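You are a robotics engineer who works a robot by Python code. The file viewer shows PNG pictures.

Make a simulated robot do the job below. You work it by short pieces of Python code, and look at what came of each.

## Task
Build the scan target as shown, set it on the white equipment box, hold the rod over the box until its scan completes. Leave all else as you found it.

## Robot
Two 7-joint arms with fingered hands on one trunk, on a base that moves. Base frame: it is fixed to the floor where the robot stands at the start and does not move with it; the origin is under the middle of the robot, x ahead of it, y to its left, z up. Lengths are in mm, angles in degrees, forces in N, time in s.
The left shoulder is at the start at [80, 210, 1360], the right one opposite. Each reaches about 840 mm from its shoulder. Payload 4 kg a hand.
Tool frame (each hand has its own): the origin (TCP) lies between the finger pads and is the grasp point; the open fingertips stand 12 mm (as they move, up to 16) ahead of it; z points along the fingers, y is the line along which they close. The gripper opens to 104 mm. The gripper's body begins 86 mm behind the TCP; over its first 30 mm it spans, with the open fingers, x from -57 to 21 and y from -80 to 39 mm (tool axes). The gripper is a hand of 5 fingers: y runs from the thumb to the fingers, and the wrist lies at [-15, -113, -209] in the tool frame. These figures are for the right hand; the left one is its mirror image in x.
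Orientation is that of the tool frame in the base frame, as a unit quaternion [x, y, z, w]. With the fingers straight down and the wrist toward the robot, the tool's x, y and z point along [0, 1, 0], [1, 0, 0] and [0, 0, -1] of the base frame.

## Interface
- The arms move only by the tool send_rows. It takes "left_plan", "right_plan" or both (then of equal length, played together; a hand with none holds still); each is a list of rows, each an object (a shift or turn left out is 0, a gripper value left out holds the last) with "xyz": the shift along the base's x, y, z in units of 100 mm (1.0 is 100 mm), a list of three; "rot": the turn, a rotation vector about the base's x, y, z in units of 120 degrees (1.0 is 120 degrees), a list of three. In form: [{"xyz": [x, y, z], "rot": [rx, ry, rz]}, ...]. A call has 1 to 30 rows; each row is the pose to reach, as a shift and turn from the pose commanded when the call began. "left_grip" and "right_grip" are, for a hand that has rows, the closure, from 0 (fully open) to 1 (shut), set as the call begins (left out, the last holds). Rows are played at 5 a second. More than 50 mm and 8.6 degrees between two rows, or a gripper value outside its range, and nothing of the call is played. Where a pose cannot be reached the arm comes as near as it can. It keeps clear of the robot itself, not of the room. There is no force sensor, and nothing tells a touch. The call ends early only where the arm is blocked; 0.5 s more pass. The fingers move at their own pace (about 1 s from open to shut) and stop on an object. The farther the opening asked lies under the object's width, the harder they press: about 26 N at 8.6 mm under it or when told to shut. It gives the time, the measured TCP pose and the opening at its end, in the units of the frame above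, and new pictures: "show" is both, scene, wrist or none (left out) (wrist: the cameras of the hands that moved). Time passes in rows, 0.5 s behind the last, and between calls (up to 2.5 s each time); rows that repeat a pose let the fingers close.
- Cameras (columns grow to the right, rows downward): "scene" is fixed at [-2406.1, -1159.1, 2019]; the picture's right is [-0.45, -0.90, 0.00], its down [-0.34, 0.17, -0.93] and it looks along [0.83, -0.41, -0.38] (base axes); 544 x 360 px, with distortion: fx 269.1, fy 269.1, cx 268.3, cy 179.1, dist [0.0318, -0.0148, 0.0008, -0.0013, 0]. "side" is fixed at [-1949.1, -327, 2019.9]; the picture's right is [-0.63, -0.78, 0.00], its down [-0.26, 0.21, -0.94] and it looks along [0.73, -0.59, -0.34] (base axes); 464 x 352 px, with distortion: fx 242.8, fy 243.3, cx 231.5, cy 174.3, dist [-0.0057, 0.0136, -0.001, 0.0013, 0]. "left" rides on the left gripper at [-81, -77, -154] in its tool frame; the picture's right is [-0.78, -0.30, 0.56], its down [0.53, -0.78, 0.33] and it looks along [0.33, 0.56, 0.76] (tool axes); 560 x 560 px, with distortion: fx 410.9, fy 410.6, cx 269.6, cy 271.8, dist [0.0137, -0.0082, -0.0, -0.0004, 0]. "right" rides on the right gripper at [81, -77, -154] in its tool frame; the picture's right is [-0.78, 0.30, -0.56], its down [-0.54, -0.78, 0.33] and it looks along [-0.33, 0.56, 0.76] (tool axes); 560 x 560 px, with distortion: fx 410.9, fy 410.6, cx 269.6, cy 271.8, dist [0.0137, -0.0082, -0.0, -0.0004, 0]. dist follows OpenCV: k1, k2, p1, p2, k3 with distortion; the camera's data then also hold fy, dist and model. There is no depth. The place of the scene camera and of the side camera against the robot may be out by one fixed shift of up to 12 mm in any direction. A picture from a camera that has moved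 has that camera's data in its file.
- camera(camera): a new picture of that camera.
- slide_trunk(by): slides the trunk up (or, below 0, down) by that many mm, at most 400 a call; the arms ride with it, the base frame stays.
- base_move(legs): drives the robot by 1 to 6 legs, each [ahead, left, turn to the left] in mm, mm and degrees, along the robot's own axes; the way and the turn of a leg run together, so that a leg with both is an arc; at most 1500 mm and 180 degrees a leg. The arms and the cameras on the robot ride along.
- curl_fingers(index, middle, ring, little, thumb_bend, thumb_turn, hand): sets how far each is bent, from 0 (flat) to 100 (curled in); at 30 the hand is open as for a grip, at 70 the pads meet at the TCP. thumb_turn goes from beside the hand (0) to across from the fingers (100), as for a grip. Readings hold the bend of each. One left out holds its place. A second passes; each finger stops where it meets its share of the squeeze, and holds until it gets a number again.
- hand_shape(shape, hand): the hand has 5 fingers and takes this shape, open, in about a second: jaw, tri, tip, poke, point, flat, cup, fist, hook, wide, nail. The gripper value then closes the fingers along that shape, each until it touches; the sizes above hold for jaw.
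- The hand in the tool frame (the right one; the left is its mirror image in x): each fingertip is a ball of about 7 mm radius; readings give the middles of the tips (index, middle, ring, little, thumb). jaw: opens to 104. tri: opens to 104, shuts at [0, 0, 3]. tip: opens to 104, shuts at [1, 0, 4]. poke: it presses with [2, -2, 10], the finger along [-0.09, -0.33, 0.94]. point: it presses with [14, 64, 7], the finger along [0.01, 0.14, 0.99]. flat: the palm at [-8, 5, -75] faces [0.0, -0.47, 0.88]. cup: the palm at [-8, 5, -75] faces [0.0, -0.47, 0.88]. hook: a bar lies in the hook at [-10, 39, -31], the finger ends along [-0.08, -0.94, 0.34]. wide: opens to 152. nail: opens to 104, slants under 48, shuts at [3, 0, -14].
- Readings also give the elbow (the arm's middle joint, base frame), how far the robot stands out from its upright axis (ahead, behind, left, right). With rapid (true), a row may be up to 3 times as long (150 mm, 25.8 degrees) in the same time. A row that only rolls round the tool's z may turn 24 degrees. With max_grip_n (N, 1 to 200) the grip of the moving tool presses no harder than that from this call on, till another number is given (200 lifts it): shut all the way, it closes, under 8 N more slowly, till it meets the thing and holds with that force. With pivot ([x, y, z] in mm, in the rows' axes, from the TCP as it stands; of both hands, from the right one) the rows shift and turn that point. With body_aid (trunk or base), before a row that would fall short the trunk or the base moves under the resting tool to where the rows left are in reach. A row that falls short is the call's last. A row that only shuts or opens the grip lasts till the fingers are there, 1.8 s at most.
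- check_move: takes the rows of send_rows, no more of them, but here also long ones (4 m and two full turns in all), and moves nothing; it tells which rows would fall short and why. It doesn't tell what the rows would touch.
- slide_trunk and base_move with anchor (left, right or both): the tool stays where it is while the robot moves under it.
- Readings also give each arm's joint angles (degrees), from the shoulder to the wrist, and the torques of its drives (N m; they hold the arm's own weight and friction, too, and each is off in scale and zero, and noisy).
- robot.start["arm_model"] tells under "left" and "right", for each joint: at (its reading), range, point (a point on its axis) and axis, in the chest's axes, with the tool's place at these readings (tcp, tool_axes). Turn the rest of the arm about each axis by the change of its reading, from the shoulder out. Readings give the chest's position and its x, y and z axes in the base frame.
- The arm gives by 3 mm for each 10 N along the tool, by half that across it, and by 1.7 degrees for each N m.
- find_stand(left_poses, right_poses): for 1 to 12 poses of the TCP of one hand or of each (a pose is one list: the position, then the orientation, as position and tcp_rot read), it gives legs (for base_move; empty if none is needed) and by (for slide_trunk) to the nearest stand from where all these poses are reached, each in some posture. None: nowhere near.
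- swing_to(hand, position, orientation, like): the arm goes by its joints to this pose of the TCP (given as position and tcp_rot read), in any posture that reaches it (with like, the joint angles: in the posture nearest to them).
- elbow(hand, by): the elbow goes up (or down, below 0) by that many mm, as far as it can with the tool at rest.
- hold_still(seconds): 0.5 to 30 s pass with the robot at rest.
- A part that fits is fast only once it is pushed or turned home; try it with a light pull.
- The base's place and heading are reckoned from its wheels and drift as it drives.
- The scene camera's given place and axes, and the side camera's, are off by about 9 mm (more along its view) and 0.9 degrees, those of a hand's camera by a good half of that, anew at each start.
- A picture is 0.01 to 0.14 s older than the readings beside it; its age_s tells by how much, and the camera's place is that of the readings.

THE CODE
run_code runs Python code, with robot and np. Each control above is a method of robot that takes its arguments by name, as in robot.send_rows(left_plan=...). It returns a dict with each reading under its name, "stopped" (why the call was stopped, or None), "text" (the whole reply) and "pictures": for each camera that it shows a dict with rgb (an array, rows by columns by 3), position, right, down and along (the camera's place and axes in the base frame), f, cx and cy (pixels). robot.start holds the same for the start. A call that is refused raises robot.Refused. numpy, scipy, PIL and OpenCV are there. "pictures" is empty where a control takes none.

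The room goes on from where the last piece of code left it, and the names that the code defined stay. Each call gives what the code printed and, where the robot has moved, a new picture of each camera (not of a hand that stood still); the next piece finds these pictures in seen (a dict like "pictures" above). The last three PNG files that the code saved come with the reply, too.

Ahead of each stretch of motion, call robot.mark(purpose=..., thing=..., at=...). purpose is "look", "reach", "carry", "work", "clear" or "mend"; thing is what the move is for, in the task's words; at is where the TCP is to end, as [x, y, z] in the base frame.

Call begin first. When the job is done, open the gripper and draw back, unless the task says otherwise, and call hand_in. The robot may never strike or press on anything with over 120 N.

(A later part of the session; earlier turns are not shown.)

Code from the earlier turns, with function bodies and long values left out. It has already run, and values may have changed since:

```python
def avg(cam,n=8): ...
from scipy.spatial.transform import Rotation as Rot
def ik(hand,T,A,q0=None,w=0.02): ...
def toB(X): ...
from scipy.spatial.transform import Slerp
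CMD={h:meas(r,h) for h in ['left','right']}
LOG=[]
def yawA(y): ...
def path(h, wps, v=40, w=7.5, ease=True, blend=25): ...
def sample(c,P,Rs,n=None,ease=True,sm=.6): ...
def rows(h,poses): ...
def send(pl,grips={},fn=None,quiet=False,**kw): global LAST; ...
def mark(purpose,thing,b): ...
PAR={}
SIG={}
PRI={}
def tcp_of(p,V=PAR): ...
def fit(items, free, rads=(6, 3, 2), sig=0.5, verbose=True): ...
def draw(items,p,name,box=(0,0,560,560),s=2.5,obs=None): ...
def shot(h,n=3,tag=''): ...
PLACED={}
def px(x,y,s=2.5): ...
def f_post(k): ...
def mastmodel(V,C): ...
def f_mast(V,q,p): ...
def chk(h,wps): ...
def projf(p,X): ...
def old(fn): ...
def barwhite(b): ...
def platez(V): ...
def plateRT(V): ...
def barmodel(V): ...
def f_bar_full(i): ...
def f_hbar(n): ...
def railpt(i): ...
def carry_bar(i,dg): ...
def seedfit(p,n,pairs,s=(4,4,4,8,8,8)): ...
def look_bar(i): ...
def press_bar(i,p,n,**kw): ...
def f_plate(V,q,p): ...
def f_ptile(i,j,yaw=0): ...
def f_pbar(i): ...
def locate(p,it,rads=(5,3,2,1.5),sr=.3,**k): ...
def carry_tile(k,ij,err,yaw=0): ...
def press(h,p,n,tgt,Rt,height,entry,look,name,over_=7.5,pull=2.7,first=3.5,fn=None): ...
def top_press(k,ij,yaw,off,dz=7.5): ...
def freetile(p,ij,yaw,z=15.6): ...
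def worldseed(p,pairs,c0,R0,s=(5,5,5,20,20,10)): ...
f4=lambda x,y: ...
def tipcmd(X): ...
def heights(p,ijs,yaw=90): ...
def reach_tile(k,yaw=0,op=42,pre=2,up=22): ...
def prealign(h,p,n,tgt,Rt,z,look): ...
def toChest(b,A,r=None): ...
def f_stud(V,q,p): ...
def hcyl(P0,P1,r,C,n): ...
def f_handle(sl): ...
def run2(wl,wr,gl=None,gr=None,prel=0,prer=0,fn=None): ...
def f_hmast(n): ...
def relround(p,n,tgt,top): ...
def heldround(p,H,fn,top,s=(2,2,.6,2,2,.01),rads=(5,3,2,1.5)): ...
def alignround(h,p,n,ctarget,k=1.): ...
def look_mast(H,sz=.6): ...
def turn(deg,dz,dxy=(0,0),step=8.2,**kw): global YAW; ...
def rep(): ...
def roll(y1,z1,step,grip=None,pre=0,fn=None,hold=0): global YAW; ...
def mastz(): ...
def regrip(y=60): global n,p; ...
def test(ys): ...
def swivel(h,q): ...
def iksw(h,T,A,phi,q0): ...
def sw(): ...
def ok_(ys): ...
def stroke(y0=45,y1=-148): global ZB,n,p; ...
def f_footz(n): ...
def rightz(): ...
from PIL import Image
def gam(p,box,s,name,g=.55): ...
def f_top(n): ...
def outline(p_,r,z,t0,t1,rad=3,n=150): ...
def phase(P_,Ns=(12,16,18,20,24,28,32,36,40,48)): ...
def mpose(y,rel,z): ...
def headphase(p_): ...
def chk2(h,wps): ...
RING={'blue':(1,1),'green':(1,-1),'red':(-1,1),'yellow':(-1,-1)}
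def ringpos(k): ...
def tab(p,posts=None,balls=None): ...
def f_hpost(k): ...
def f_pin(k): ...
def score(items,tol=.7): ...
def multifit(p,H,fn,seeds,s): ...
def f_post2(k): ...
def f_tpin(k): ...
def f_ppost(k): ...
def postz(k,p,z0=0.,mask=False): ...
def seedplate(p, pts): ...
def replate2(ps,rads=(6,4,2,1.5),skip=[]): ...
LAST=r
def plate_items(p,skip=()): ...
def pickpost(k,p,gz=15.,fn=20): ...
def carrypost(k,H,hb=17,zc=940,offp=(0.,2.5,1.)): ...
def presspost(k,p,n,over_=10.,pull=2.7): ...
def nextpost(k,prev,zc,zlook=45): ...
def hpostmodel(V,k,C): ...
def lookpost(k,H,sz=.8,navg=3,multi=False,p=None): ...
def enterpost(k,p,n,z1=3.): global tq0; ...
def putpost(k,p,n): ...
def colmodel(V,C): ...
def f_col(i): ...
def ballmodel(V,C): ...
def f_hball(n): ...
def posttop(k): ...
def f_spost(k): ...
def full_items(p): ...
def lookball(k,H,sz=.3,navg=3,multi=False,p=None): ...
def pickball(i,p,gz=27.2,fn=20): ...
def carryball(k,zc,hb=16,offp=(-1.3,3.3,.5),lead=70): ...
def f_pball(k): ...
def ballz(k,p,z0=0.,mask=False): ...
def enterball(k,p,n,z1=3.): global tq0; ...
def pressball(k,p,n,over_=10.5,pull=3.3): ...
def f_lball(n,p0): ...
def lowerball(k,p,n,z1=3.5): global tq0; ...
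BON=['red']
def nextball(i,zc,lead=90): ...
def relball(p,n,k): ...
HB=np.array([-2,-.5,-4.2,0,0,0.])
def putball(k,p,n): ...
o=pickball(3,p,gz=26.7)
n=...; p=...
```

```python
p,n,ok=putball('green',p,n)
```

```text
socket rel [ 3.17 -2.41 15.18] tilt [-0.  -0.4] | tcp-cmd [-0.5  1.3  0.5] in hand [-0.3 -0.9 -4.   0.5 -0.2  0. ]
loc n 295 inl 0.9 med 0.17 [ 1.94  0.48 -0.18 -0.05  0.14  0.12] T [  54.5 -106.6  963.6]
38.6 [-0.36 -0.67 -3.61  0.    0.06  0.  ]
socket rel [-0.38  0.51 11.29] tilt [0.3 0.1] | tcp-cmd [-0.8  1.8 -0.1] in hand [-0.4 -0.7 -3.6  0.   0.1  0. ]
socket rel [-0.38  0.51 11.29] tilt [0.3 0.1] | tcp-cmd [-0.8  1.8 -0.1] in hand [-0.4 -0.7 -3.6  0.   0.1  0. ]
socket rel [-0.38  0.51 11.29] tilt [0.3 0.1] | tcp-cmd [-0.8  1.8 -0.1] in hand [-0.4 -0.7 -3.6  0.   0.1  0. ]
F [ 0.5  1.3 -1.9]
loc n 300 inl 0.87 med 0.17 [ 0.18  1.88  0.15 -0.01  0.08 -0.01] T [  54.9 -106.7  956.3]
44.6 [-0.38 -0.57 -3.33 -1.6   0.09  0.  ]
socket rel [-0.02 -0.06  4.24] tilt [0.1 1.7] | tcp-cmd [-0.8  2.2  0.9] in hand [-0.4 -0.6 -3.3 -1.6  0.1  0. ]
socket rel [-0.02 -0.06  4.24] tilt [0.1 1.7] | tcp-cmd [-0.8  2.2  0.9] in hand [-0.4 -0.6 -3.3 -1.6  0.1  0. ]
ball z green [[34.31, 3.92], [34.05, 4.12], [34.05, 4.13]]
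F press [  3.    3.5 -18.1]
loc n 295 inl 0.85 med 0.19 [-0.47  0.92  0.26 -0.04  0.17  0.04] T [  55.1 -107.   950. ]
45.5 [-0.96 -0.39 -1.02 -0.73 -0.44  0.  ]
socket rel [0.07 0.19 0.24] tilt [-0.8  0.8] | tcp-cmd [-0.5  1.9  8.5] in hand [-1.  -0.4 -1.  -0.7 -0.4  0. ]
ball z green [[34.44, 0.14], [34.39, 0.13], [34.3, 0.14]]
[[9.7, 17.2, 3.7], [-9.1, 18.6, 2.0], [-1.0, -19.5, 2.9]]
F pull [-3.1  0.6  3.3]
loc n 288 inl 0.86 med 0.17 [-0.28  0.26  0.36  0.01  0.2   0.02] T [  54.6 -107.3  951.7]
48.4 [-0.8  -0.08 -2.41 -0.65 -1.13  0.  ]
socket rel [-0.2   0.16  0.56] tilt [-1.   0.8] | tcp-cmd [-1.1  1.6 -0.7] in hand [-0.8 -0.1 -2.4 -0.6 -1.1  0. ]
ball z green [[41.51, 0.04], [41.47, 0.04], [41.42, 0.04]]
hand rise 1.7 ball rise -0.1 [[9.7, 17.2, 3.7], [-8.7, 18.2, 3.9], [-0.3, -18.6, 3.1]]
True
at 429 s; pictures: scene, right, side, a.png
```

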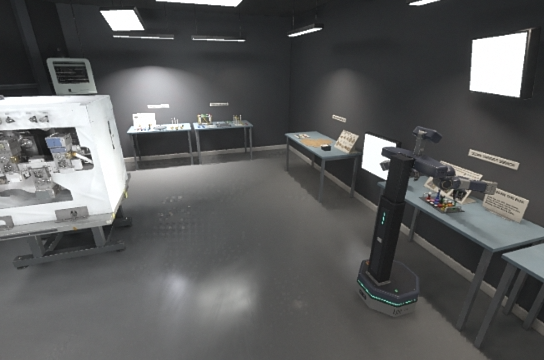

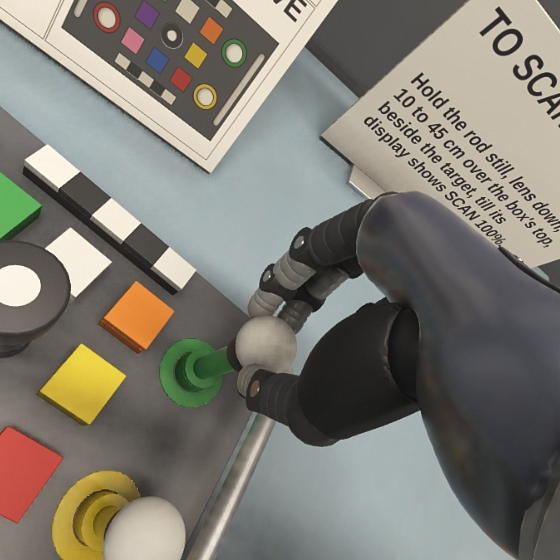

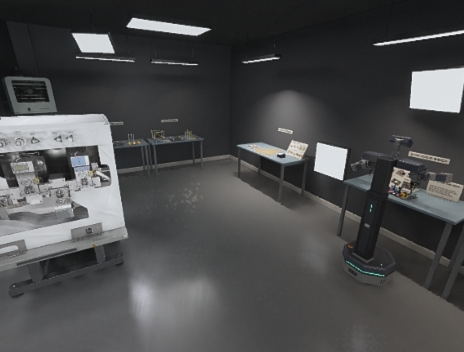

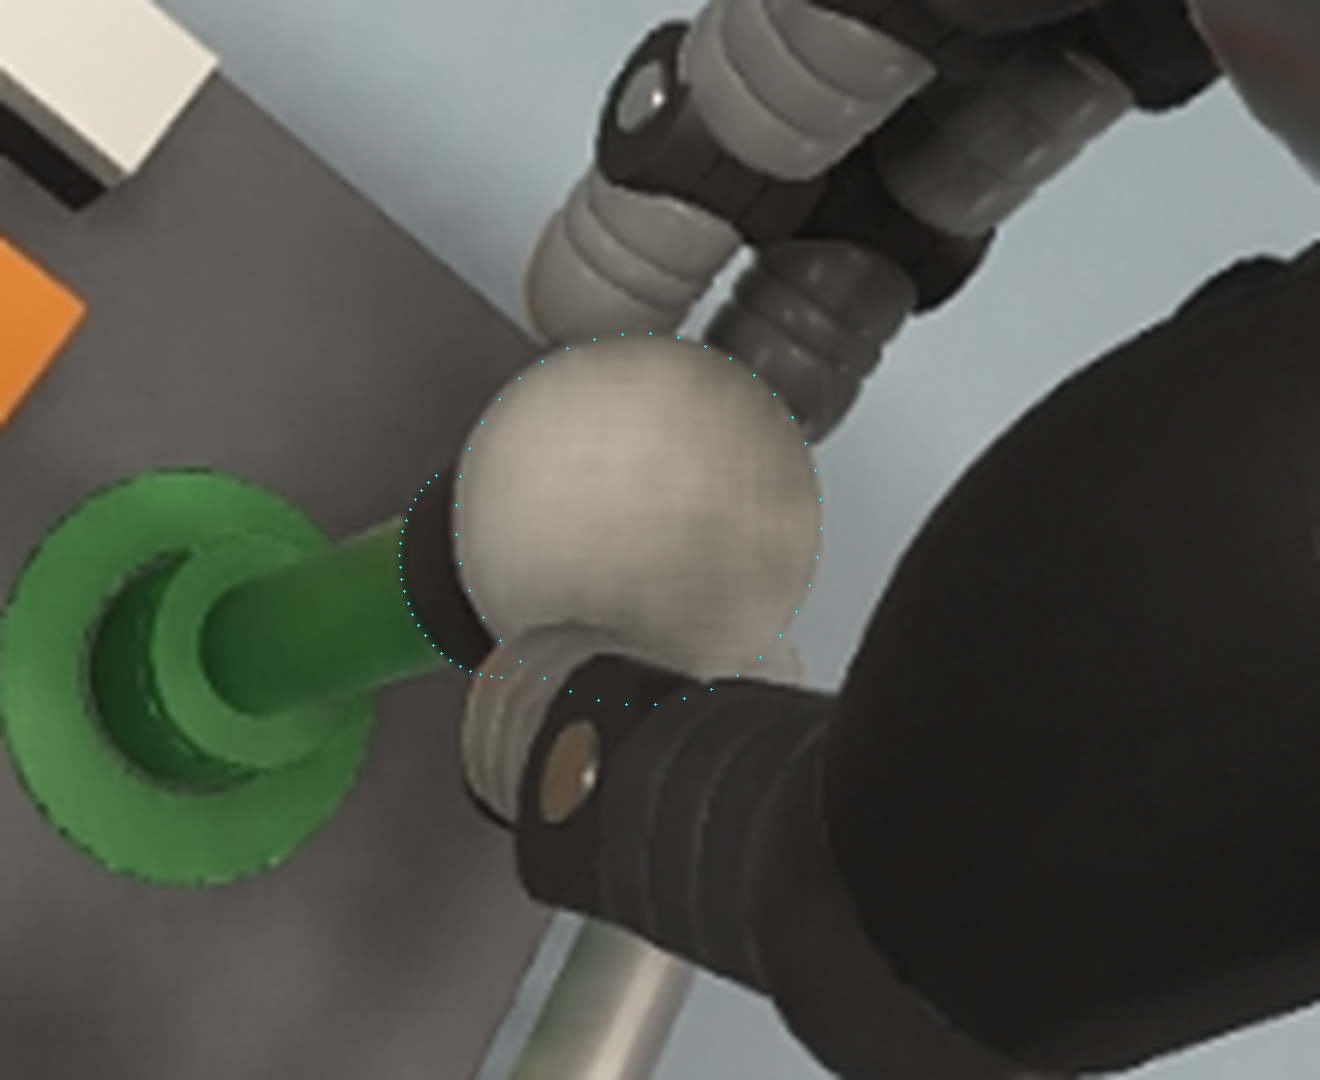

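```python
BON.append('green')
S=avg('scene'); D=avg('side')
gam(S,(0,0,544,360),2.6,'a.png',g=.8); gam(D,(0,0,464,352),2.8,'b.png',g=.8)
st=robot.start['pictures']; print(st.keys())
Image.fromarray(np.hstack([st['left']['rgb'],st['right']['rgb']]).astype(np.uint8)).resize((1680,840),Image.LANCZOS).save('c.png')
for k in ('left','right'): print(k,st[k]['position'],st[k]['along'])
```

```text
dict_keys(['scene', 'right', 'left', 'side'])
left [ 351.2  -46.8 1542.9] [ 0.55  0.34 -0.76]
right [ 349.4 -331.1 1496.5] [ 0.56 -0.33 -0.76]
at 429 s; pictures: a.png, b.png, c.png
```

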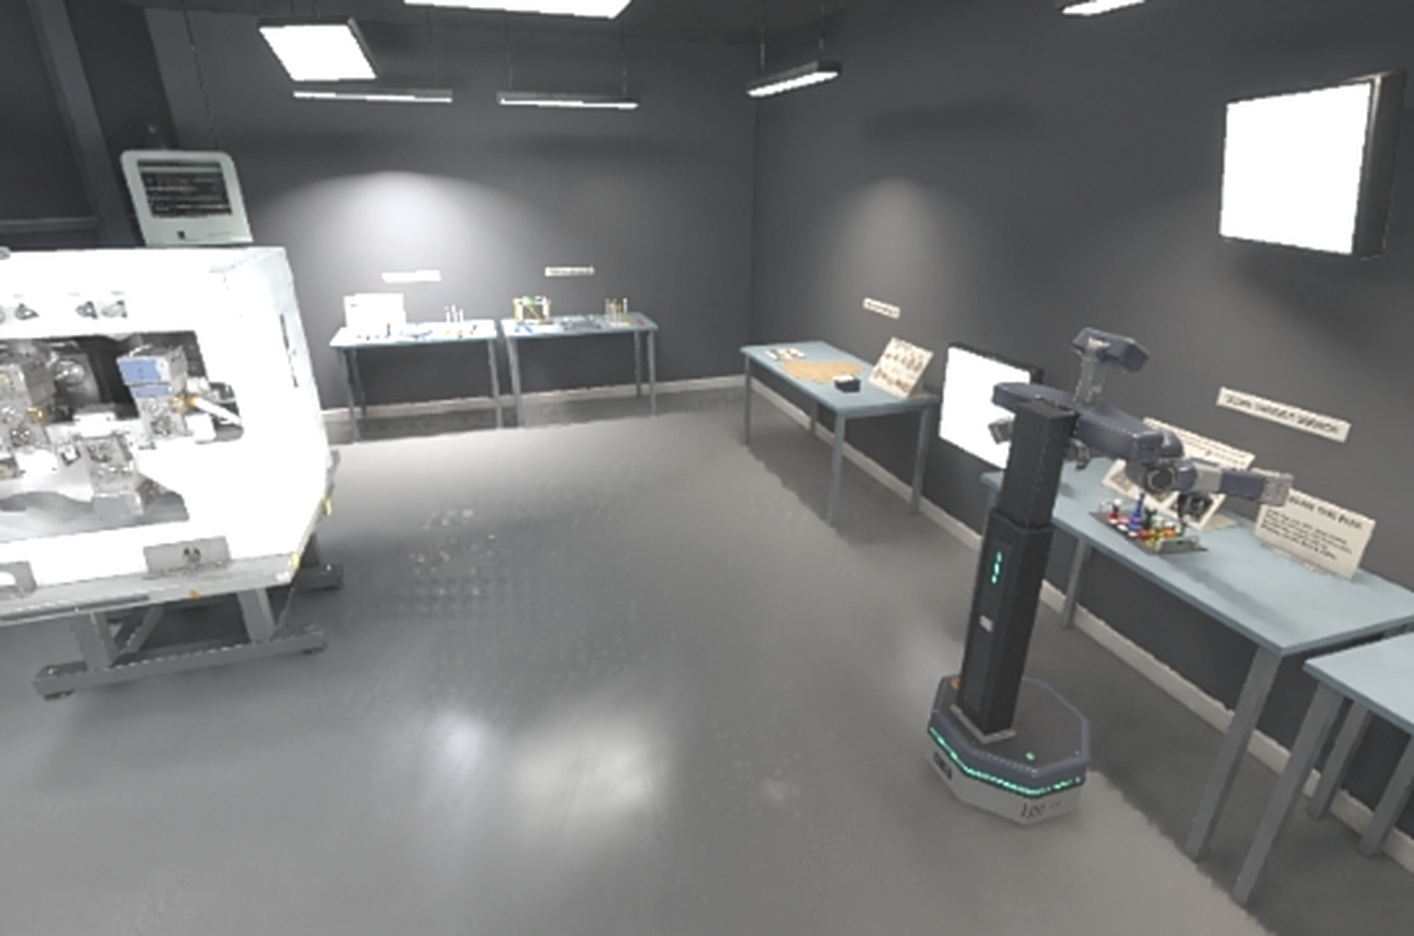

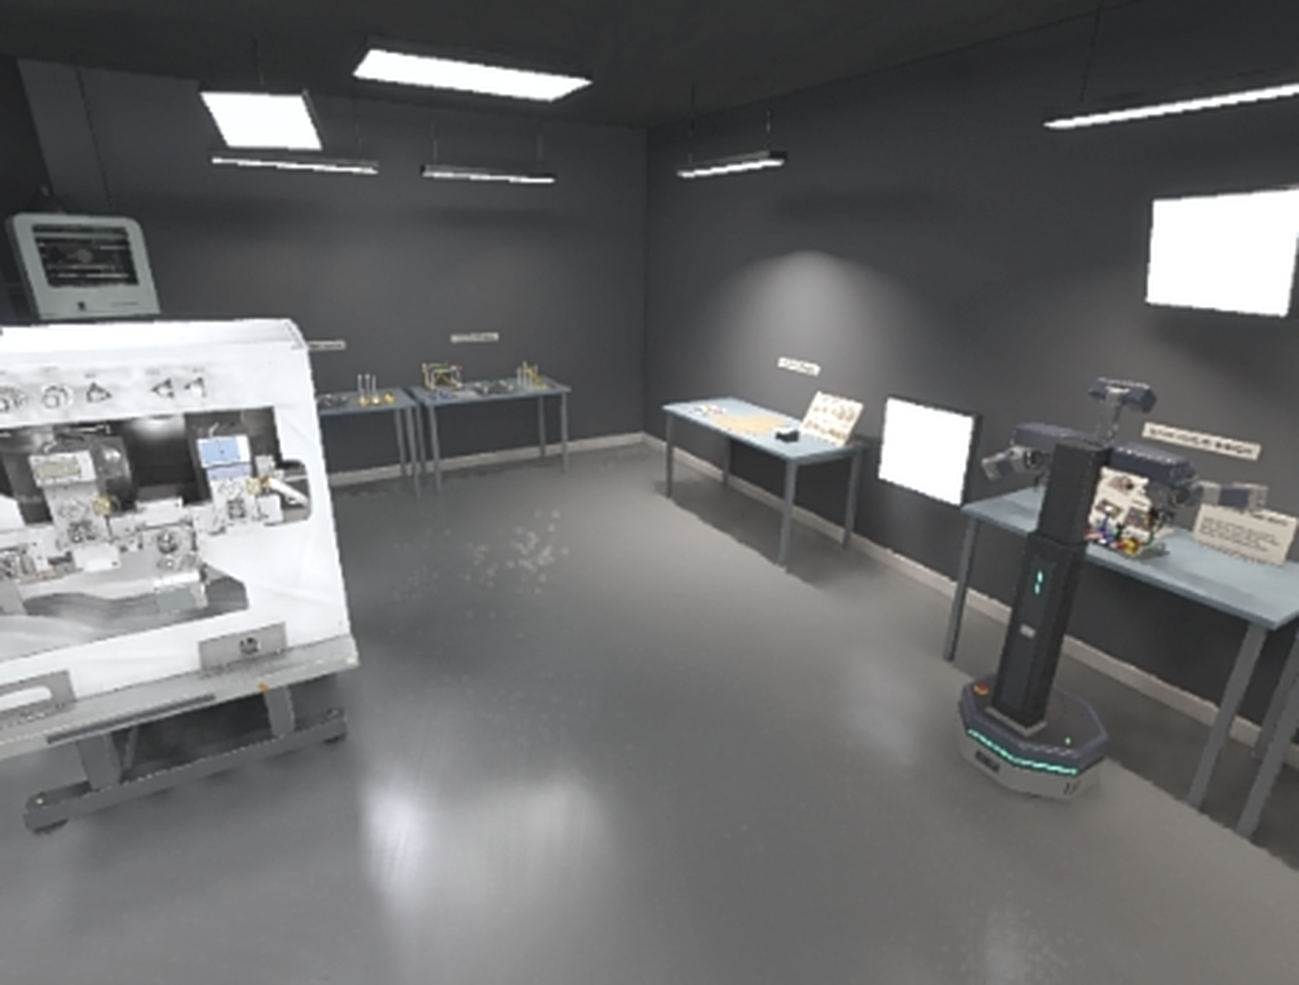

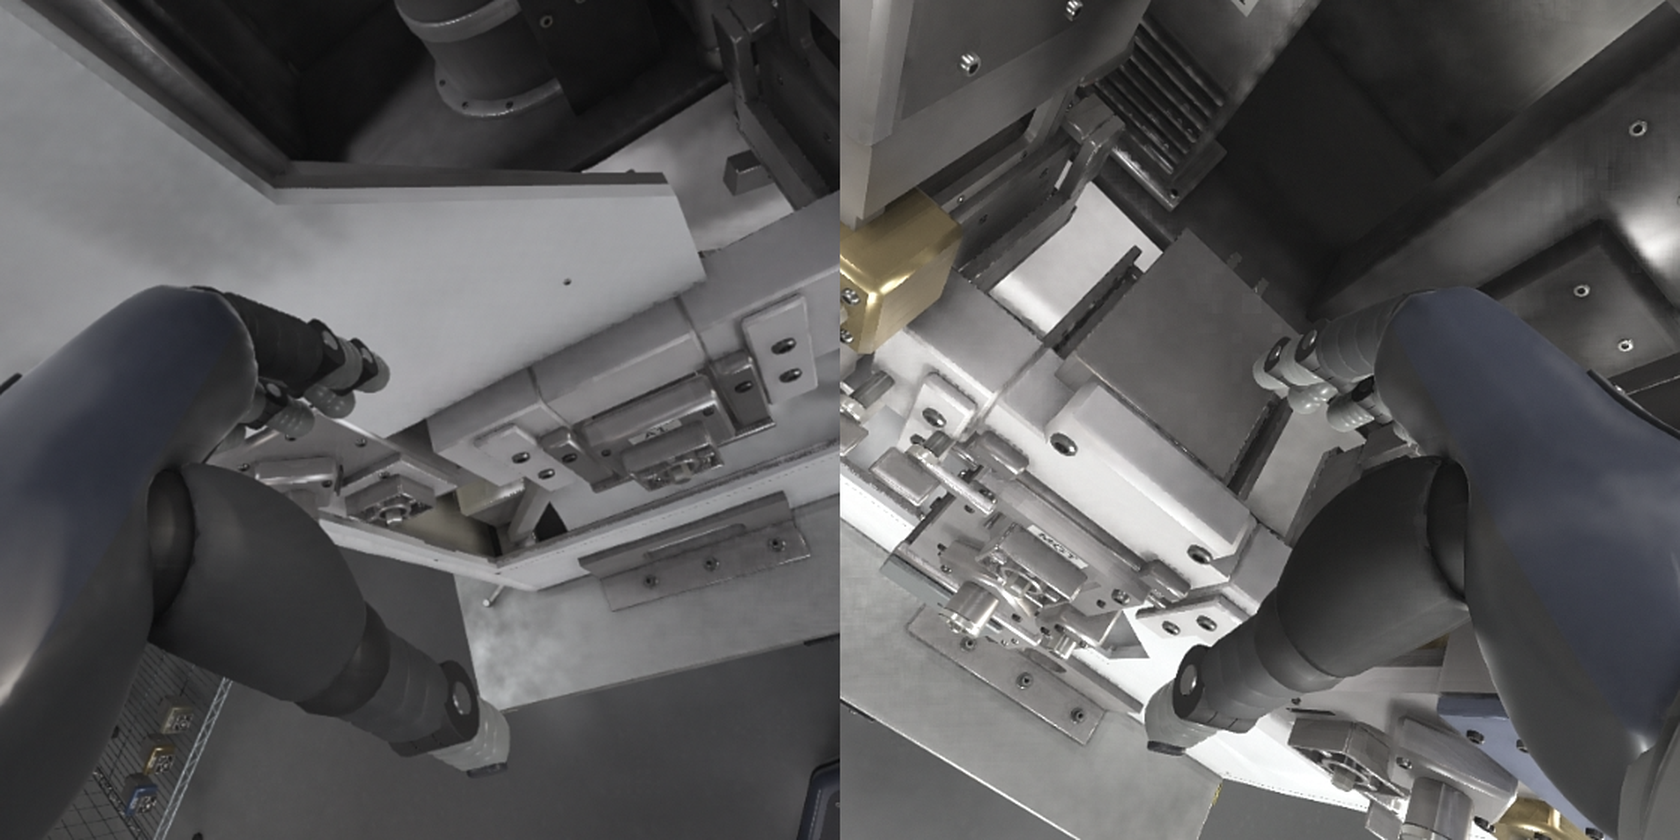

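```python
def Rx(d): return Rot.from_euler('x',d,degrees=True).as_matrix()
def Ry(d): return Rot.from_euler('y',d,degrees=True).as_matrix()
pl=shot('left',3); replate2([p,pl],rads=(3,2,1.5))
def hpose(h,tilt,back=0.,depth=0.,Rc=None,da=0.):
    R,c=plateRT(PAR) if Rc is None else Rc; s=1 if h=='left' else -1
    A=R@Rx(-s*tilt)@yawA(-s*90)
    bar=c+R@np.array([da,s*PAR['hd'][0],PAR['hd'][1]])
    return bar+A[:,2]*(depth-back),A
for h in ('left','right'):
    P_,A_=hpose(h,40); print(h,P_.round(1)); print(A_.round(2))
c0=CMD['right'][0]
for tilt in (30,40):
    Pr,Ar=hpose('right',tilt,55); Pl,Al=hpose('left',tilt,55)
    rr_=rows('right',[(c0+[0,0,40],CMD['right'][1]),(Pr,Ar),hpose('right',tilt)]); ll_=rows('left',[CMD['left'],(Pl,Al),hpose('left',tilt)])
    print(robot.check_move(left_plan=ll_,right_plan=rr_)['text'])
print([j['range'] for j in robot.start['arm_model']['left']['joints']] if 'joints' in robot.start['arm_model']['left'] else robot.start['arm_model']['left'])
```

```text
n 561 med 0.19 inl 0.89
   plate [ 28.55  -4.29 -10.1    8.03] +- [0.59 0.57 0.08 0.01]
   n165 [0.29 0.13 0.23 0.02 0.07 0.06] +- [0.63 0.58 0.08 0.05 0.06 0.08]
   n166 [-0.31 -0.12  0.09  0.09 -0.01 -0.12] +- [0.64 0.58 0.33 0.03 0.04 0.08]
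left [ 52.9 132.5 901.1]
[[ 0.98 -0.13 -0.11]
 [-0.18 -0.75 -0.63]
 [-0.    0.64 -0.77]]
right [   4.2 -141.1  901.1]
[[-0.98  0.13  0.11]
 [ 0.18  0.75  0.63]
 [ 0.    0.64 -0.77]]
every row is in reach
left fingertips at the last pose, as now bent (base frame): [[-1082.0, -3539.0, 914.0], [-1089.0, -3555.0, 915.0], [-1031.0, -3594.0, 945.0], [-1032.0, -3605.0, 950.0], [-1027.0, -3569.0, 880.0]]
right fingertips at the last pose, as now bent (base frame): [[-1296.0, -3459.0, 907.0], [-1302.0, -3477.0, 907.0], [-1359.0, -3472.0, 957.0], [-1365.0, -3483.0, 960.0], [-1328.0, -3457.0, 890.0]]
left hand would fall short: row 2 (row 2: joint 6 at its end (1 is at the shoulder); short by 6.0 mm and 1.0 degrees; another posture of the arm reaches the last pose; with body_aid the robot looks for a place from which the rows are in reach)
left fingertips at the last pose, as now bent (base frame): [[-1079.0, -3540.0, 920.0], [-1086.0, -3556.0, 920.0], [-1024.0, -3596.0, 938.0], [-1024.0, -3608.0, 942.0], [-1030.0, -3567.0, 875.0]]
right fingertips at the last pose, as now bent (base frame): [[-1297.0, -3459.0, 910.0], [-1303.0, -3476.0, 910.0], [-1367.0, -3469.0, 949.0], [-1374.0, -3479.0, 952.0], [-1326.0, -3458.0, 888.0]]
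{'at': [18.76, 111.73, -54.04, 96.9, 78.27, -115.39, 73.42], 'range': [[-107.0, 107.0], [-66.0, 124.0], [-147.0, 147.0], [2.0, 147.0], [-164.0, 164.0], [-115.0, 115.0], [-172.0, 172.0]], 'point': [[76.5, 211.5, 70.1], [76.7, 211.4, 0.1], [155.8, 238.4, 33.6], [339.2, 317.9, 100.8], [316.6, 230.9, 139.9], [305.8, 54.3, 241.4], [348.1, 54.3, 185.6]], 'axis': [[-0.0024, 0.0011, 1.0], [0.3217, -0.9468, 0.0018], [-0.8786, -0.2992, -0.3721], [0.4745, -0.4604, -0.7502], [0.0527, 0.8656, -0.4979], [-0.7639, -0.2862, -0.5784], [-0.6037, 0.0, 0.7972]], 'slides': [False, False, False, False, False, False, False], 'tcp': [419.8, 39.3, 32.5], 'tool_axes': [[-0.0006, 1.0, -0.0005], [1.0, 0.0006, 0.0024], [0.0024, -0.0005, -1.0]]}
at 429 s; pictures: scene, side
```

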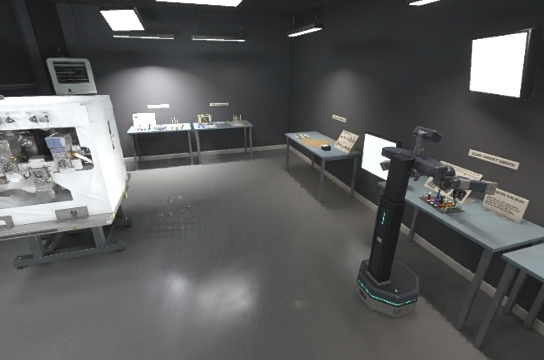

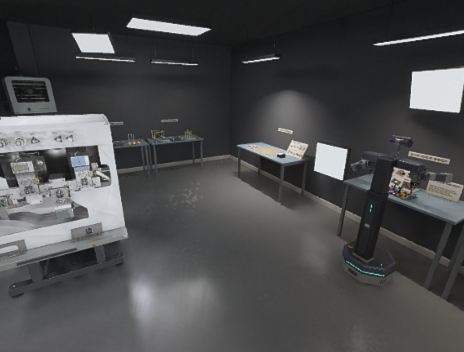

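```python
def hpose(h,tilt,back=0.,depth=0.,Rc=None,da=0.,beta=0.):
    R,c=plateRT(PAR) if Rc is None else Rc; s=1 if h=='left' else -1
    A=R@Rx(-s*tilt)@Ry(-beta)@yawA(-s*90)
    bar=c+R@np.array([da,s*PAR['hd'][0],PAR['hd'][1]])
    return bar+A[:,2]*(depth-back),A
print(hpose('left',30,beta=10)[1].round(2))
def ikB(h,b,A,q0=None,dz=0):
    T,Ac=toChest(b-[0,0,dz],A); return ik(h,T,Ac,LAST[h+'_joint angles'] if q0 is None else q0)
Cc=toB(LAST['chest position']); print('chest',Cc)
def Rzm(d): return Rot.from_euler('z',d,degrees=True).as_matrix()
for tilt,beta in ((25,0),(30,0),(30,10),(35,10),(35,15)):
    for nm,Rc in (('grasp',None),('carry',(np.eye(3),np.array([Cc[0]+400,Cc[1],980]))),('high',(np.eye(3),np.array([Cc[0]+480,Cc[1],1200]))),('far',(np.eye(3),np.array([Cc[0]+620,Cc[1],900])))):
        o_=[ikB(h,*hpose(h,tilt,Rc=Rc,beta=beta)) for h in ('left','right')]
        print(tilt,beta,nm,[(x[0].round().astype(int).tolist(),round(x[1],1),round(x[2])) for x in o_])
```

```text
[[ 0.98 -0.15  0.08]
 [-0.09 -0.85 -0.52]
 [ 0.15  0.5  -0.85]]
chest [-468.57  -76.99 1248.  ]
25 0 grasp [([36, 61, -64, 33, 112, -99, -108], np.float64(0.0), 16), ([51, 68, -109, 80, -39, 40, 91], np.float64(0.0), 38)]
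25 0 carry [([67, 54, -75, 97, 112, -82, -66], np.float64(0.0), 33), ([63, 98, -116, 97, -11, 53, 77], np.float64(0.0), 26)]
25 0 high [([44, 83, -48, 74, 123, -93, -49], np.float64(0.0), 22), ([44, 82, -48, 74, 124, -93, -49], np.float64(0.0), 22)]
25 0 far [([15, 69, -28, 10, 88, -93, -105], np.float64(0.0), 8), ([17, 72, -70, 9, -52, 90, 74], np.float64(0.0), 7)]
30 0 grasp [([33, 60, -59, 25, 112, -103, -112], np.float64(0.0), 12), ([53, 65, -108, 78, -33, 42, 83], np.float64(0.0), 39)]
30 0 carry [([68, 50, -73, 95, 114, -83, -70], np.float64(0.0), 32), ([66, 92, -113, 94, -13, 56, 76], np.float64(0.1), 32)]
30 0 high [([44, 79, -45, 74, 124, -92, -50], np.float64(0.0), 23), ([44, 79, -46, 74, 125, -92, -50], np.float64(0.0), 23)]
30 0 far [([13, 71, 2, 2, 62, -95, -111], np.float64(1.7), 0), ([14, 72, -59, 2, -57, 94, 69], np.float64(2.6), 0)]
30 10 grasp [([43, 54, -61, 41, 112, -94, -112], np.float64(0.0), 21), ([56, 68, -115, 87, -25, 28, 70], np.float64(0.0), 32)]
30 10 carry [([73, 40, -69, 103, 104, -84, -71], np.float64(0.0), 31), ([75, 82, -106, 102, -29, 50, 81], np.float64(0.0), 32)]
30 10 high [([47, 75, -43, 84, 118, -86, -50], np.float64(0.0), 29), ([49, 76, -46, 84, 121, -85, -51], np.float64(0.0), 30)]
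30 10 far [([24, 59, -37, 31, 99, -85, -103], np.float64(0.0), 29), ([30, 71, -90, 30, -29, 75, 68], np.float64(0.0), 28)]
35 10 grasp [([41, 54, -56, 35, 113, -98, -115], np.float64(0.0), 17), ([61, 58, -109, 84, -35, 36, 73], np.float64(0.0), 38)]
35 10 carry [([73, 36, -67, 100, 105, -86, -74], np.float64(0.0), 29), ([74, 86, -113, 100, -13, 50, 67], np.float64(0.0), 33)]
35 10 high [([47, 71, -41, 84, 118, -86, -51], np.float64(0.0), 29), ([53, 77, -51, 84, 128, -79, -56], np.float64(0.0), 36)]
35 10 far [([22, 58, -31, 26, 99, -88, -107], np.float64(0.0), 24), ([28, 66, -77, 25, -37, 80, 67], np.float64(0.0), 23)]
35 15 grasp [([45, 51, -56, 41, 113, -95, -116], np.float64(0.0), 20), ([64, 57, -111, 87, -36, 30, 69], np.float64(0.0), 36)]
35 15 carry [([77, 31, -66, 104, 101, -86, -76], np.float64(0.0), 29), ([80, 78, -108, 103, -26, 48, 73], np.float64(0.0), 27)]
35 15 high [([49, 69, -41, 89, 116, -82, -52], np.float64(0.0), 33), ([58, 78, -56, 88, 130, -72, -59], np.float64(0.0), 34)]
35 15 far [([26, 54, -33, 35, 100, -83, -107], np.float64(0.0), 32), ([34, 67, -89, 34, -26, 71, 64], np.float64(0.0), 32)]
at 429 s; pictures: none, as the robot has not moved
```

```python
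TILT,BETA=33,10
Pr,Ar=hpose('right',TILT,42,2,beta=BETA); Pl,Al=hpose('left',TILT,42,2,beta=BETA)
oR=np.array([-.8,2,.6]); oL=np.array([0,2,-2.5])
c0=CMD['right'][0]
sl=Slerp([0,1],Rot.from_matrix([CMD['right'][1],Ar]))
wr=[(c0+[0,0,15],None,18),(c0+[0,-4,36],sl([.08]).as_matrix()[0],30),(Pr+[25,-40,62],sl([.6]).as_matrix()[0],40),(Pr-oR-Ar[:,2]*22,sl([.93]).as_matrix()[0],30),(Pr-oR,Ar,18)]
wl=[(Pl-oL-Al[:,2]*35,Al,35),(Pl-oL,Al,18)]
pa=sample(*path('left',wl)); pb=sample(*path('right',wr)); print(len(pa),len(pb))
n_=len(pb); pa=[CMD['left']]*(n_-len(pa))+pa
print(robot.check_move(left_plan=rows('left',pa),right_plan=rows('right',pb))['text'][:200])
# clearance of right finger volumes to balls
Bc=[posttop(k)+[0,0,22.85] for k in RING]
pts=np.array([[9,25,4],[-9,25,4],[0,-25,3],[9,37,-20],[-9,37,-20],[0,-38,-20],[0,-50,-45],[-25,-5,-55],[-38,-8,-62]])
print([round(min(np.linalg.norm(T+A@x-b_) for x in pts for b_ in Bc)-14.7-8) for T,A in pb])
print([round(min(np.linalg.norm(T+A@(x*[-1,1,1])-b_) for x in pts for b_ in Bc)-14.7-8) for T,A in pa+[hpose('left',TILT,0,2,beta=BETA)]])
```

```text
8 14
every row is in reach
left fingertips at the last pose, as now bent (base frame): [[-1061.0, -3540.0, 950.0], [-1067.0, -3557.0, 953.0], [-1003.0, -3586.0, 982.0], [-1002.0, -3597.0, 988.0], [-1007.0,
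[5, 16, 22, 24, 30, 39, 51, 63, 63, 57, 52, 46, 34, 29]
[171, 171, 171, 171, 171, 171, 159, 133, 108, 86, 66, 48, 39, 33, 19]
at 429 s; pictures: scene, side
```

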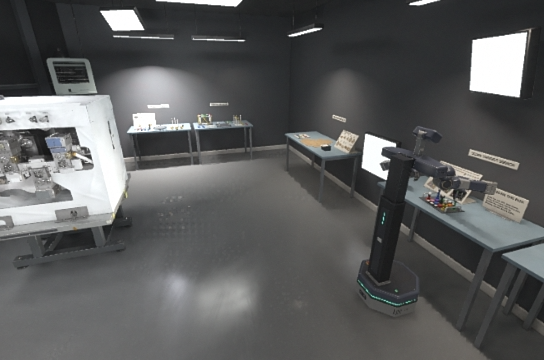

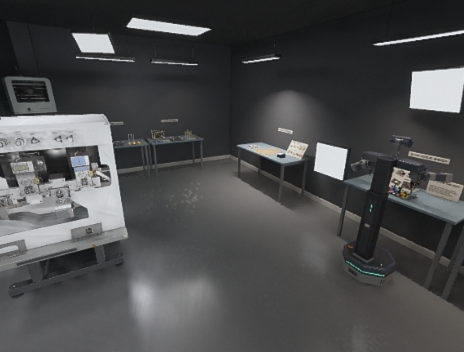

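```python
mark('reach','scan target',hpose('right',TILT,0,2,beta=BETA)[0])
r=send({'left':[CMD['left']]*2+pa,'right':[CMD['right']]*2+pb},{'left':1-40/104,'right':1-44/104})
print(r['left_joint angles'],r['right_joint angles'])
pl=shot('left',6); pr=shot('right',6)
def all_items(p): return full_items(p)+[(p,f_pball(k)) for k in RING]+[(p,f_handle(s_)) for s_ in (-1,1)]
for q_ in (pl,pr): locate(q_,all_items(q_))
draw(all_items(pl),pl,'a.png',s=2.2); draw(all_items(pr),pr,'b.png',s=2.2);
```

```text
left at [ 49.1 155.1 936.1] err [-0.7  2.3 -0.5] rot err [ 0.07  0.24 -0.28] open 38.3
right at [  -4.3 -162.1  934.4] err [1.4 0.9 0.9] rot err [-0.07 -0.08 -0.09] open 44.2
[45.1, 55.4, -54.0, 41.5, 110.8, -101.4, -109.4] [52.6, 85.9, -130.4, 91.8, 25.7, 31.8, 34.0]
loc n 690 inl 0.88 med 0.29 [-0.3  -1.54  0.25  0.14  0.1   0.03] T [ 49.8 155.  936.1]
loc n 759 inl 0.87 med 0.26 [ 0.41  1.59  1.44 -0.12 -0.11  0.08] T [  -5.3 -159.9  934.8]
at 434 s; pictures: scene, right, left, side, a.png, b.png
```

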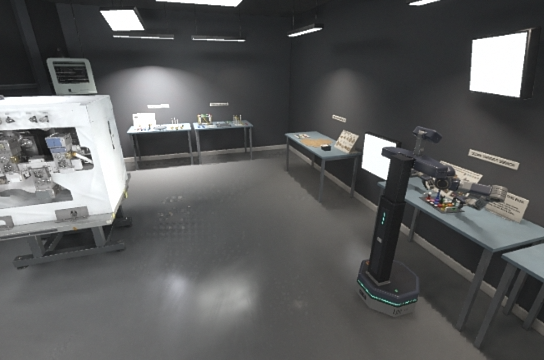

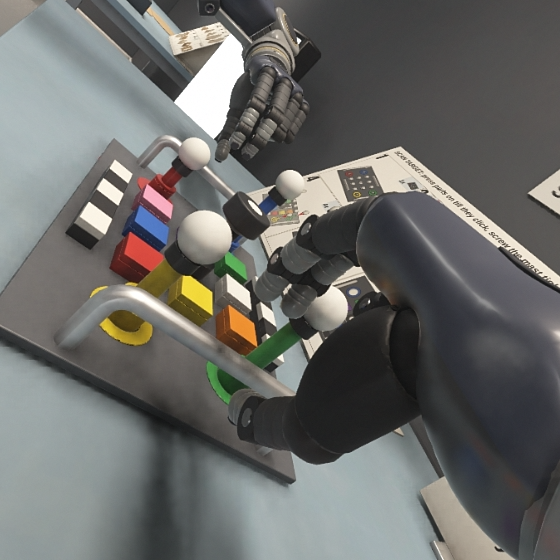

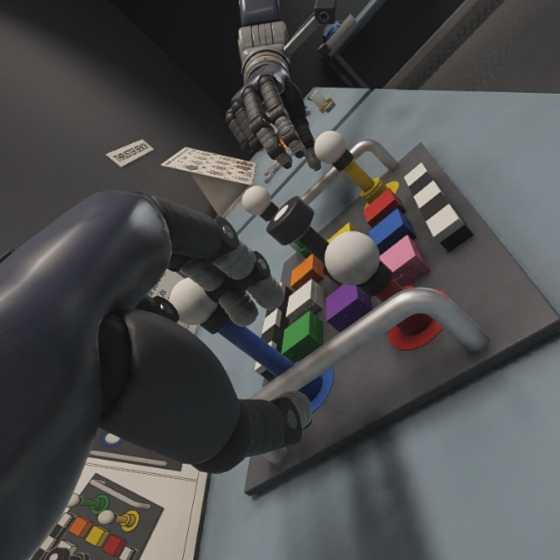

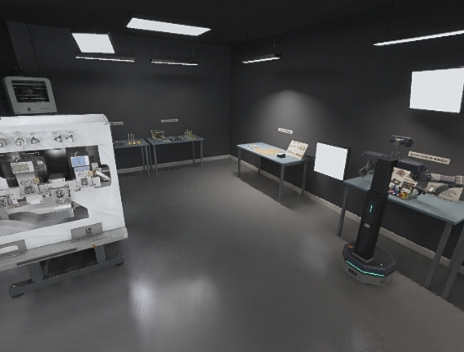

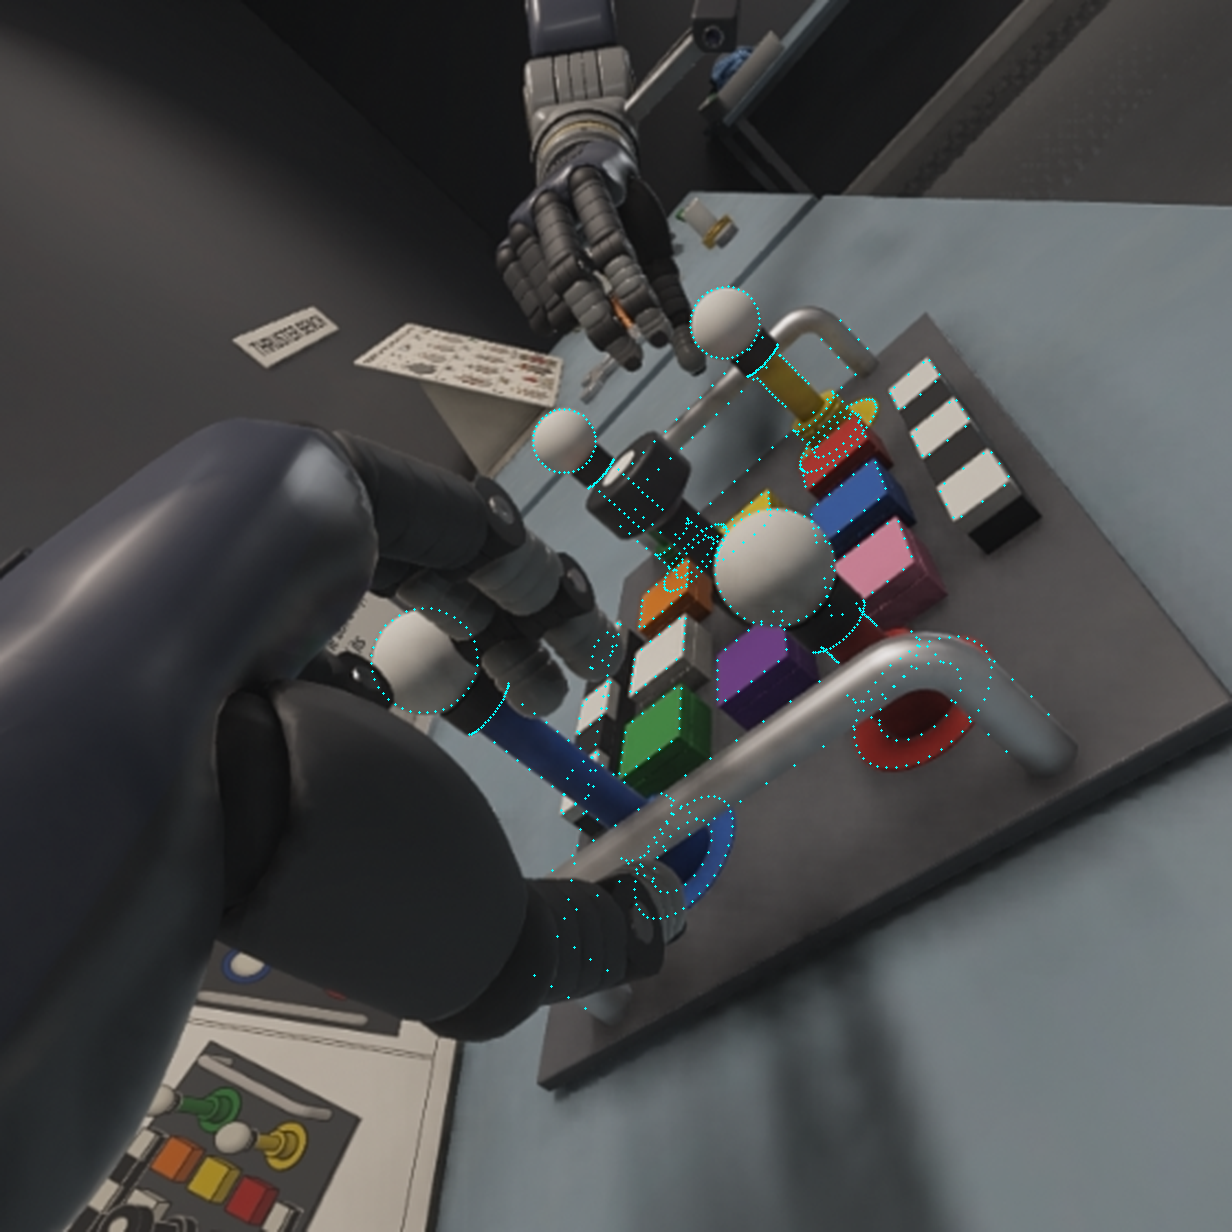

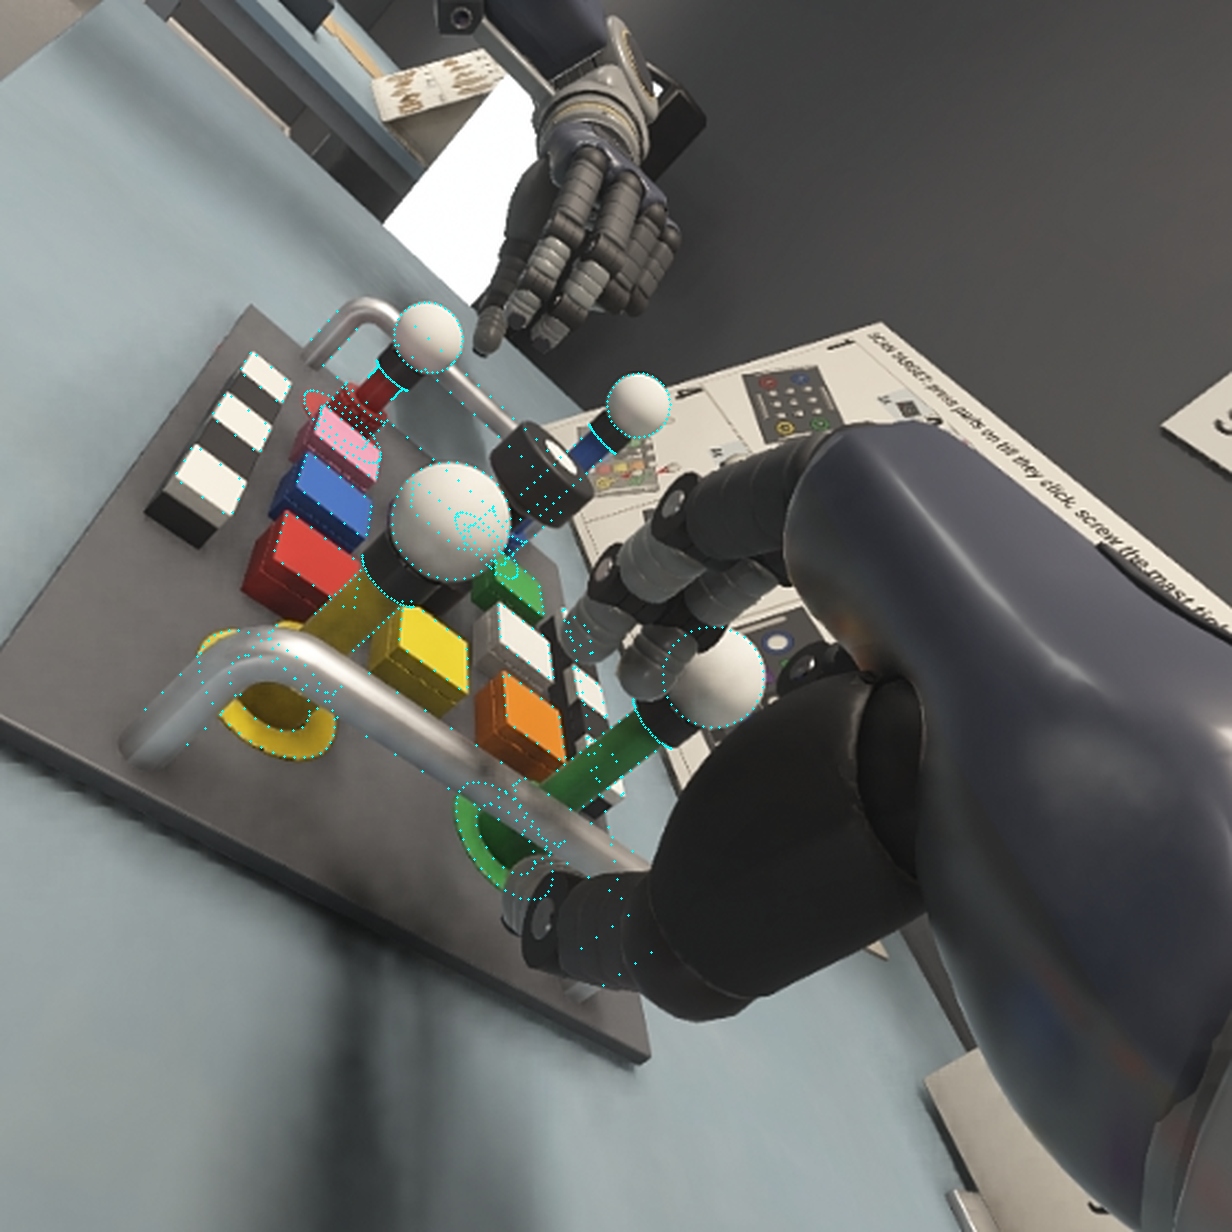

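```python
pl=shot('left',12); pr=shot('right',12)
for q_ in (pl,pr): locate(q_,all_items(q_))
ijs=[k for k in PLACED if isinstance(k,tuple) and k[0]!='bar']
for q_ in (pl,pr):
    try: heights(q_,ijs)
    except Exception as e: print(e)
for k in RING:
    for q_ in (pl,pr): ballz(k,q_)
```

```text
loc n 682 inl 0.87 med 0.29 [-0.34 -1.48  0.26  0.14  0.08  0.03] T [ 49.8 155.1 936.1]
loc n 762 inl 0.86 med 0.26 [ 0.42  1.6   1.43 -0.12 -0.11  0.08] T [  -5.3 -159.8  934.8]
(-1, -1) held n 67 inl 0.93
part rel [-0.04 -0.19 15.05] bottom xy [-0.07 -0.36] rot [-0.6  0.1  1.6] | tcp-cmd [-0.1  2.2 -0.5] in hand [ 141.9  -67.8 -155.8   49.8   13.7  171.2]
(1, -1) held n 71 inl 0.94
part rel [ 0.07 -0.32 15.02] bottom xy [ 0.23 -0.5 ] rot [-0.7 -0.6  0.2] | tcp-cmd [-0.1  2.2 -0.5] in hand [ 142.    26.9 -171.9   49.3   13.1  169.8]
(-1, 1) held n 62 inl 0.92
part rel [-0.16  0.07 15.12] bottom xy [-0.21 -0.1 ] rot [-0.6  0.2  0.4] | tcp-cmd [-0.1  2.2 -0.5] in hand [  61.2  -59.3 -104.1   49.3   14.2  170.1]
(1, 0) held n 71 inl 1.0
part rel [ 0.06 -0.1  15.16] bottom xy [ 0.15 -0.27] rot [-0.6 -0.4 -1.8] | tcp-cmd [-0.1  2.2 -0.5] in hand [ 101.6   31.3 -145.9   48.6   14.2  168. ]
(1, 1) held n 77 inl 0.86
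part rel [-0.03 -0.25 15.05] bottom xy [ 0.05 -0.37] rot [-0.4 -0.3  0. ] | tcp-cmd [-0.1  2.2 -0.5] in hand [  61.4   35.5 -120.3   49.5   13.7  169.6]
(-1, 0) held n 63 inl 0.95
part rel [-0.11 -0.11 15.09] bottom xy [-0.13 -0.24] rot [-0.5  0.1 -0.5] | tcp-cmd [-0.1  2.2 -0.5] in hand [ 101.6  -63.6 -130.    49.2   14.3  169.2]
(0, 1) held n 65 inl 0.77
part rel [-0.03  0.16 15.21] bottom xy [0.01 0.05] rot [-0.4 -0.2  0.5] | tcp-cmd [-0.1  2.2 -0.5] in hand [  61.2  -11.8 -112.    49.7   13.7  170.1]
(0, -1) held n 44 inl 0.8
part rel [-0.23 -0.12 15.32] bottom xy [-0.17 -0.1 ] rot [ 0.1 -0.2 -0. ] | tcp-cmd [-0.1  2.2 -0.5] in hand [ 142.   -20.7 -163.5   50.3   13.9  169.4]
(-1, -1) held n 67 inl 0.9
part rel [-0.1   0.07 15.21] bottom xy [-0.1   0.19] rot [ 0.4 -0.   2.3] | tcp-cmd [0.3 3.2 1.2] in hand [  60.6   61.  -101.4   10.6   32.3    5.2]
(1, -1) held n 78 inl 0.85
part rel [ 0.11  0.19 15.09] bottom xy [0.23 0.27] rot [ 0.3 -0.5 -0.1] | tcp-cmd [0.3 3.2 1.2] in hand [  60.8  -33.6 -118.6    9.4   32.5    3. ]
(-1, 1) held n 68 inl 0.97
part rel [-0.17 -0.2  15.26] bottom xy [-0.15 -0.06] rot [ 0.5 -0.1  0.6] | tcp-cmd [0.3 3.2 1.2] in hand [ 140.9   70.4 -152.7   10.    32.3    3.5]
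(1, 0) held n 73 inl 0.99
part rel [ 0.02 -0.1  15.15] bottom xy [0.18 0.06] rot [ 0.6 -0.6 -1.2] | tcp-cmd [0.3 3.2 1.2] in hand [ 100.9  -28.9 -144.1    9.1   32.3    2. ]
(1, 1) held n 64 inl 0.89
part rel [ 0.4   0.27 14.86] bottom xy [0.46 0.33] rot [ 0.2 -0.2 -0.6] | tcp-cmd [0.3 3.2 1.2] in hand [ 141.3  -24.5 -170.3    9.5   32.7    2.5]
(-1, 0) held n 66 inl 0.98
part rel [ 0.02  0.27 15.03] bottom xy [0.   0.34] rot [0.2 0.1 0.4] | tcp-cmd [0.3 3.2 1.2] in hand [ 100.9   65.7 -127.4   10.1   32.7    3.4]
(0, 1) held n 58 inl 0.69
part rel [ 1.07 -0.68 15.7 ] bottom xy [ 1.18 -0.85] rot [-0.6 -0.4  1.4] | tcp-cmd [0.3 3.2 1.2] in hand [ 141.    21.8 -160.9    9.8   33.3    4.6]
(0, -1) held n 75 inl 0.79
part rel [ 0.09  0.23 15.13] bottom xy [0.08 0.36] rot [0.5 0.  0.1] | tcp-cmd [0.3 3.2 1.2] in hand [  60.8   13.7 -110.1   10.    32.5    3. ]
ball z blue [[33.86, 0.46], [33.75, 0.46], [23.78, -0.95]]
ball z blue [[51.89, 0.45], [51.86, 0.45], [51.85, 0.44]]
ball z green [[42.74, 0.43], [42.69, 0.43], [26.05, -0.93]]
ball z green [[43.61, 0.54], [43.6, 0.55], [21.53, -0.89]]
ball z red [[45.12, 0.28], [45.11, 0.28], [45.02, 0.28]]
ball z red [[57.51, 0.22], [57.5, 0.22], [57.5, 0.22]]
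ball z yellow [[56.05, 0.47], [56.04, 0.47], [56.03, 0.47]]
ball z yellow [[50.53, 0.58], [50.52, 0.58], [32.71, 0.14]]
at 434 s; pictures: none, as the robot has not moved
```

```python
for i in (-1,1):
    keep=PAR['pbar'].copy(); PRI['pbar']=keep.copy(); SIG['pbar']=np.array([2.,.01])
    fit([(q_,f_pbar(i)) for q_ in (pl,pr,LOG[165])],['pbar'],rads=(2,1.5),verbose=False); print('bar',i,PAR['pbar']); PAR['pbar']=keep
oL=tcp_of(pl)[0]-pl['cmd']; oR=tcp_of(pr)[0]-pr['cmd']
Gl,Al=hpose('left',TILT,0,2,beta=BETA); Gr,Ar=hpose('right',TILT,0,2,beta=BETA)
mark('reach','scan target',Gr)
r=run2([(Gl-oL+Al[:,1]*1.,Al,14)],[(Gr-oR+Ar[:,1]*1.,Ar,14)])
r=send({'left':[CMD['left']],'right':[CMD['right']]},{'left':1.,'right':1.},fn=200)
print(r['left_fingertips'],r['right_fingertips'])
tqL=np.array(r['left_joint torques']); tqR=np.array(r['right_joint torques'])
pl=shot('left',3); pr=shot('right',3)
for q_ in (pl,pr):
    locate(q_,all_items(q_)); T_,A_=tcp_of(q_); R,c=plateRT(PAR); s_=1 if q_['hand']=='left' else -1
    print('bar in tool',A_.T@(c+R@np.array([0,s_*139,41.2])-T_))
Image.fromarray(np.hstack([draw([],pl,None,box=(180,240,400,460),s=3.5),draw([],pr,None,box=(160,240,380,460),s=3.5)])).save('a.png')
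```

```text
bar -1 [15.4  87.24]
bar 1 [15.02 87.24]
left at [ 51.8 130.5 899.9] err [-1.2  2.1 -0.6] rot err [ 0.07  0.24 -0.28] open 38.3
right at [   4.4 -141.6  900.2] err [-0.1  0.9  1.5] rot err [-0.07 -0.08 -0.09] open 44.2
left at [ 51.  129.9 897.2] err [-2.   1.5 -3.3] rot err [ 0.12  0.45 -0.43] open 4.1
right at [   3.5 -139.   894.3] err [-1.1  3.5 -4.4] rot err [-0.16  0.18 -0.09] open 3.3
[[-9.0, 7.5, 3.8], [8.5, 9.4, 3.8], [24.8, -6.7, -59.8], [35.2, -8.4, -64.5], [-1.7, -8.3, 1.5]] [[9.8, 4.3, 2.5], [-9.9, 4.6, 2.6], [-24.1, -7.0, -60.4], [-34.6, -7.9, -65.9], [0.5, -5.7, 1.1]]
loc n 570 inl 0.81 med 0.32 [-1.84  0.15  2.21  0.23 -0.07 -0.01] T [ 52.2 130.2 896.4]
bar in tool [ 1.16  0.46 -5.14]
loc n 628 inl 0.82 med 0.3 [ 0.23  1.17 -0.91  0.2  -0.21  0.09] T [   4.7 -137.1  894.6]
bar in tool [-1.56  0.08 -7.46]
at 438 s; pictures: scene, right, left, side, a.png
```

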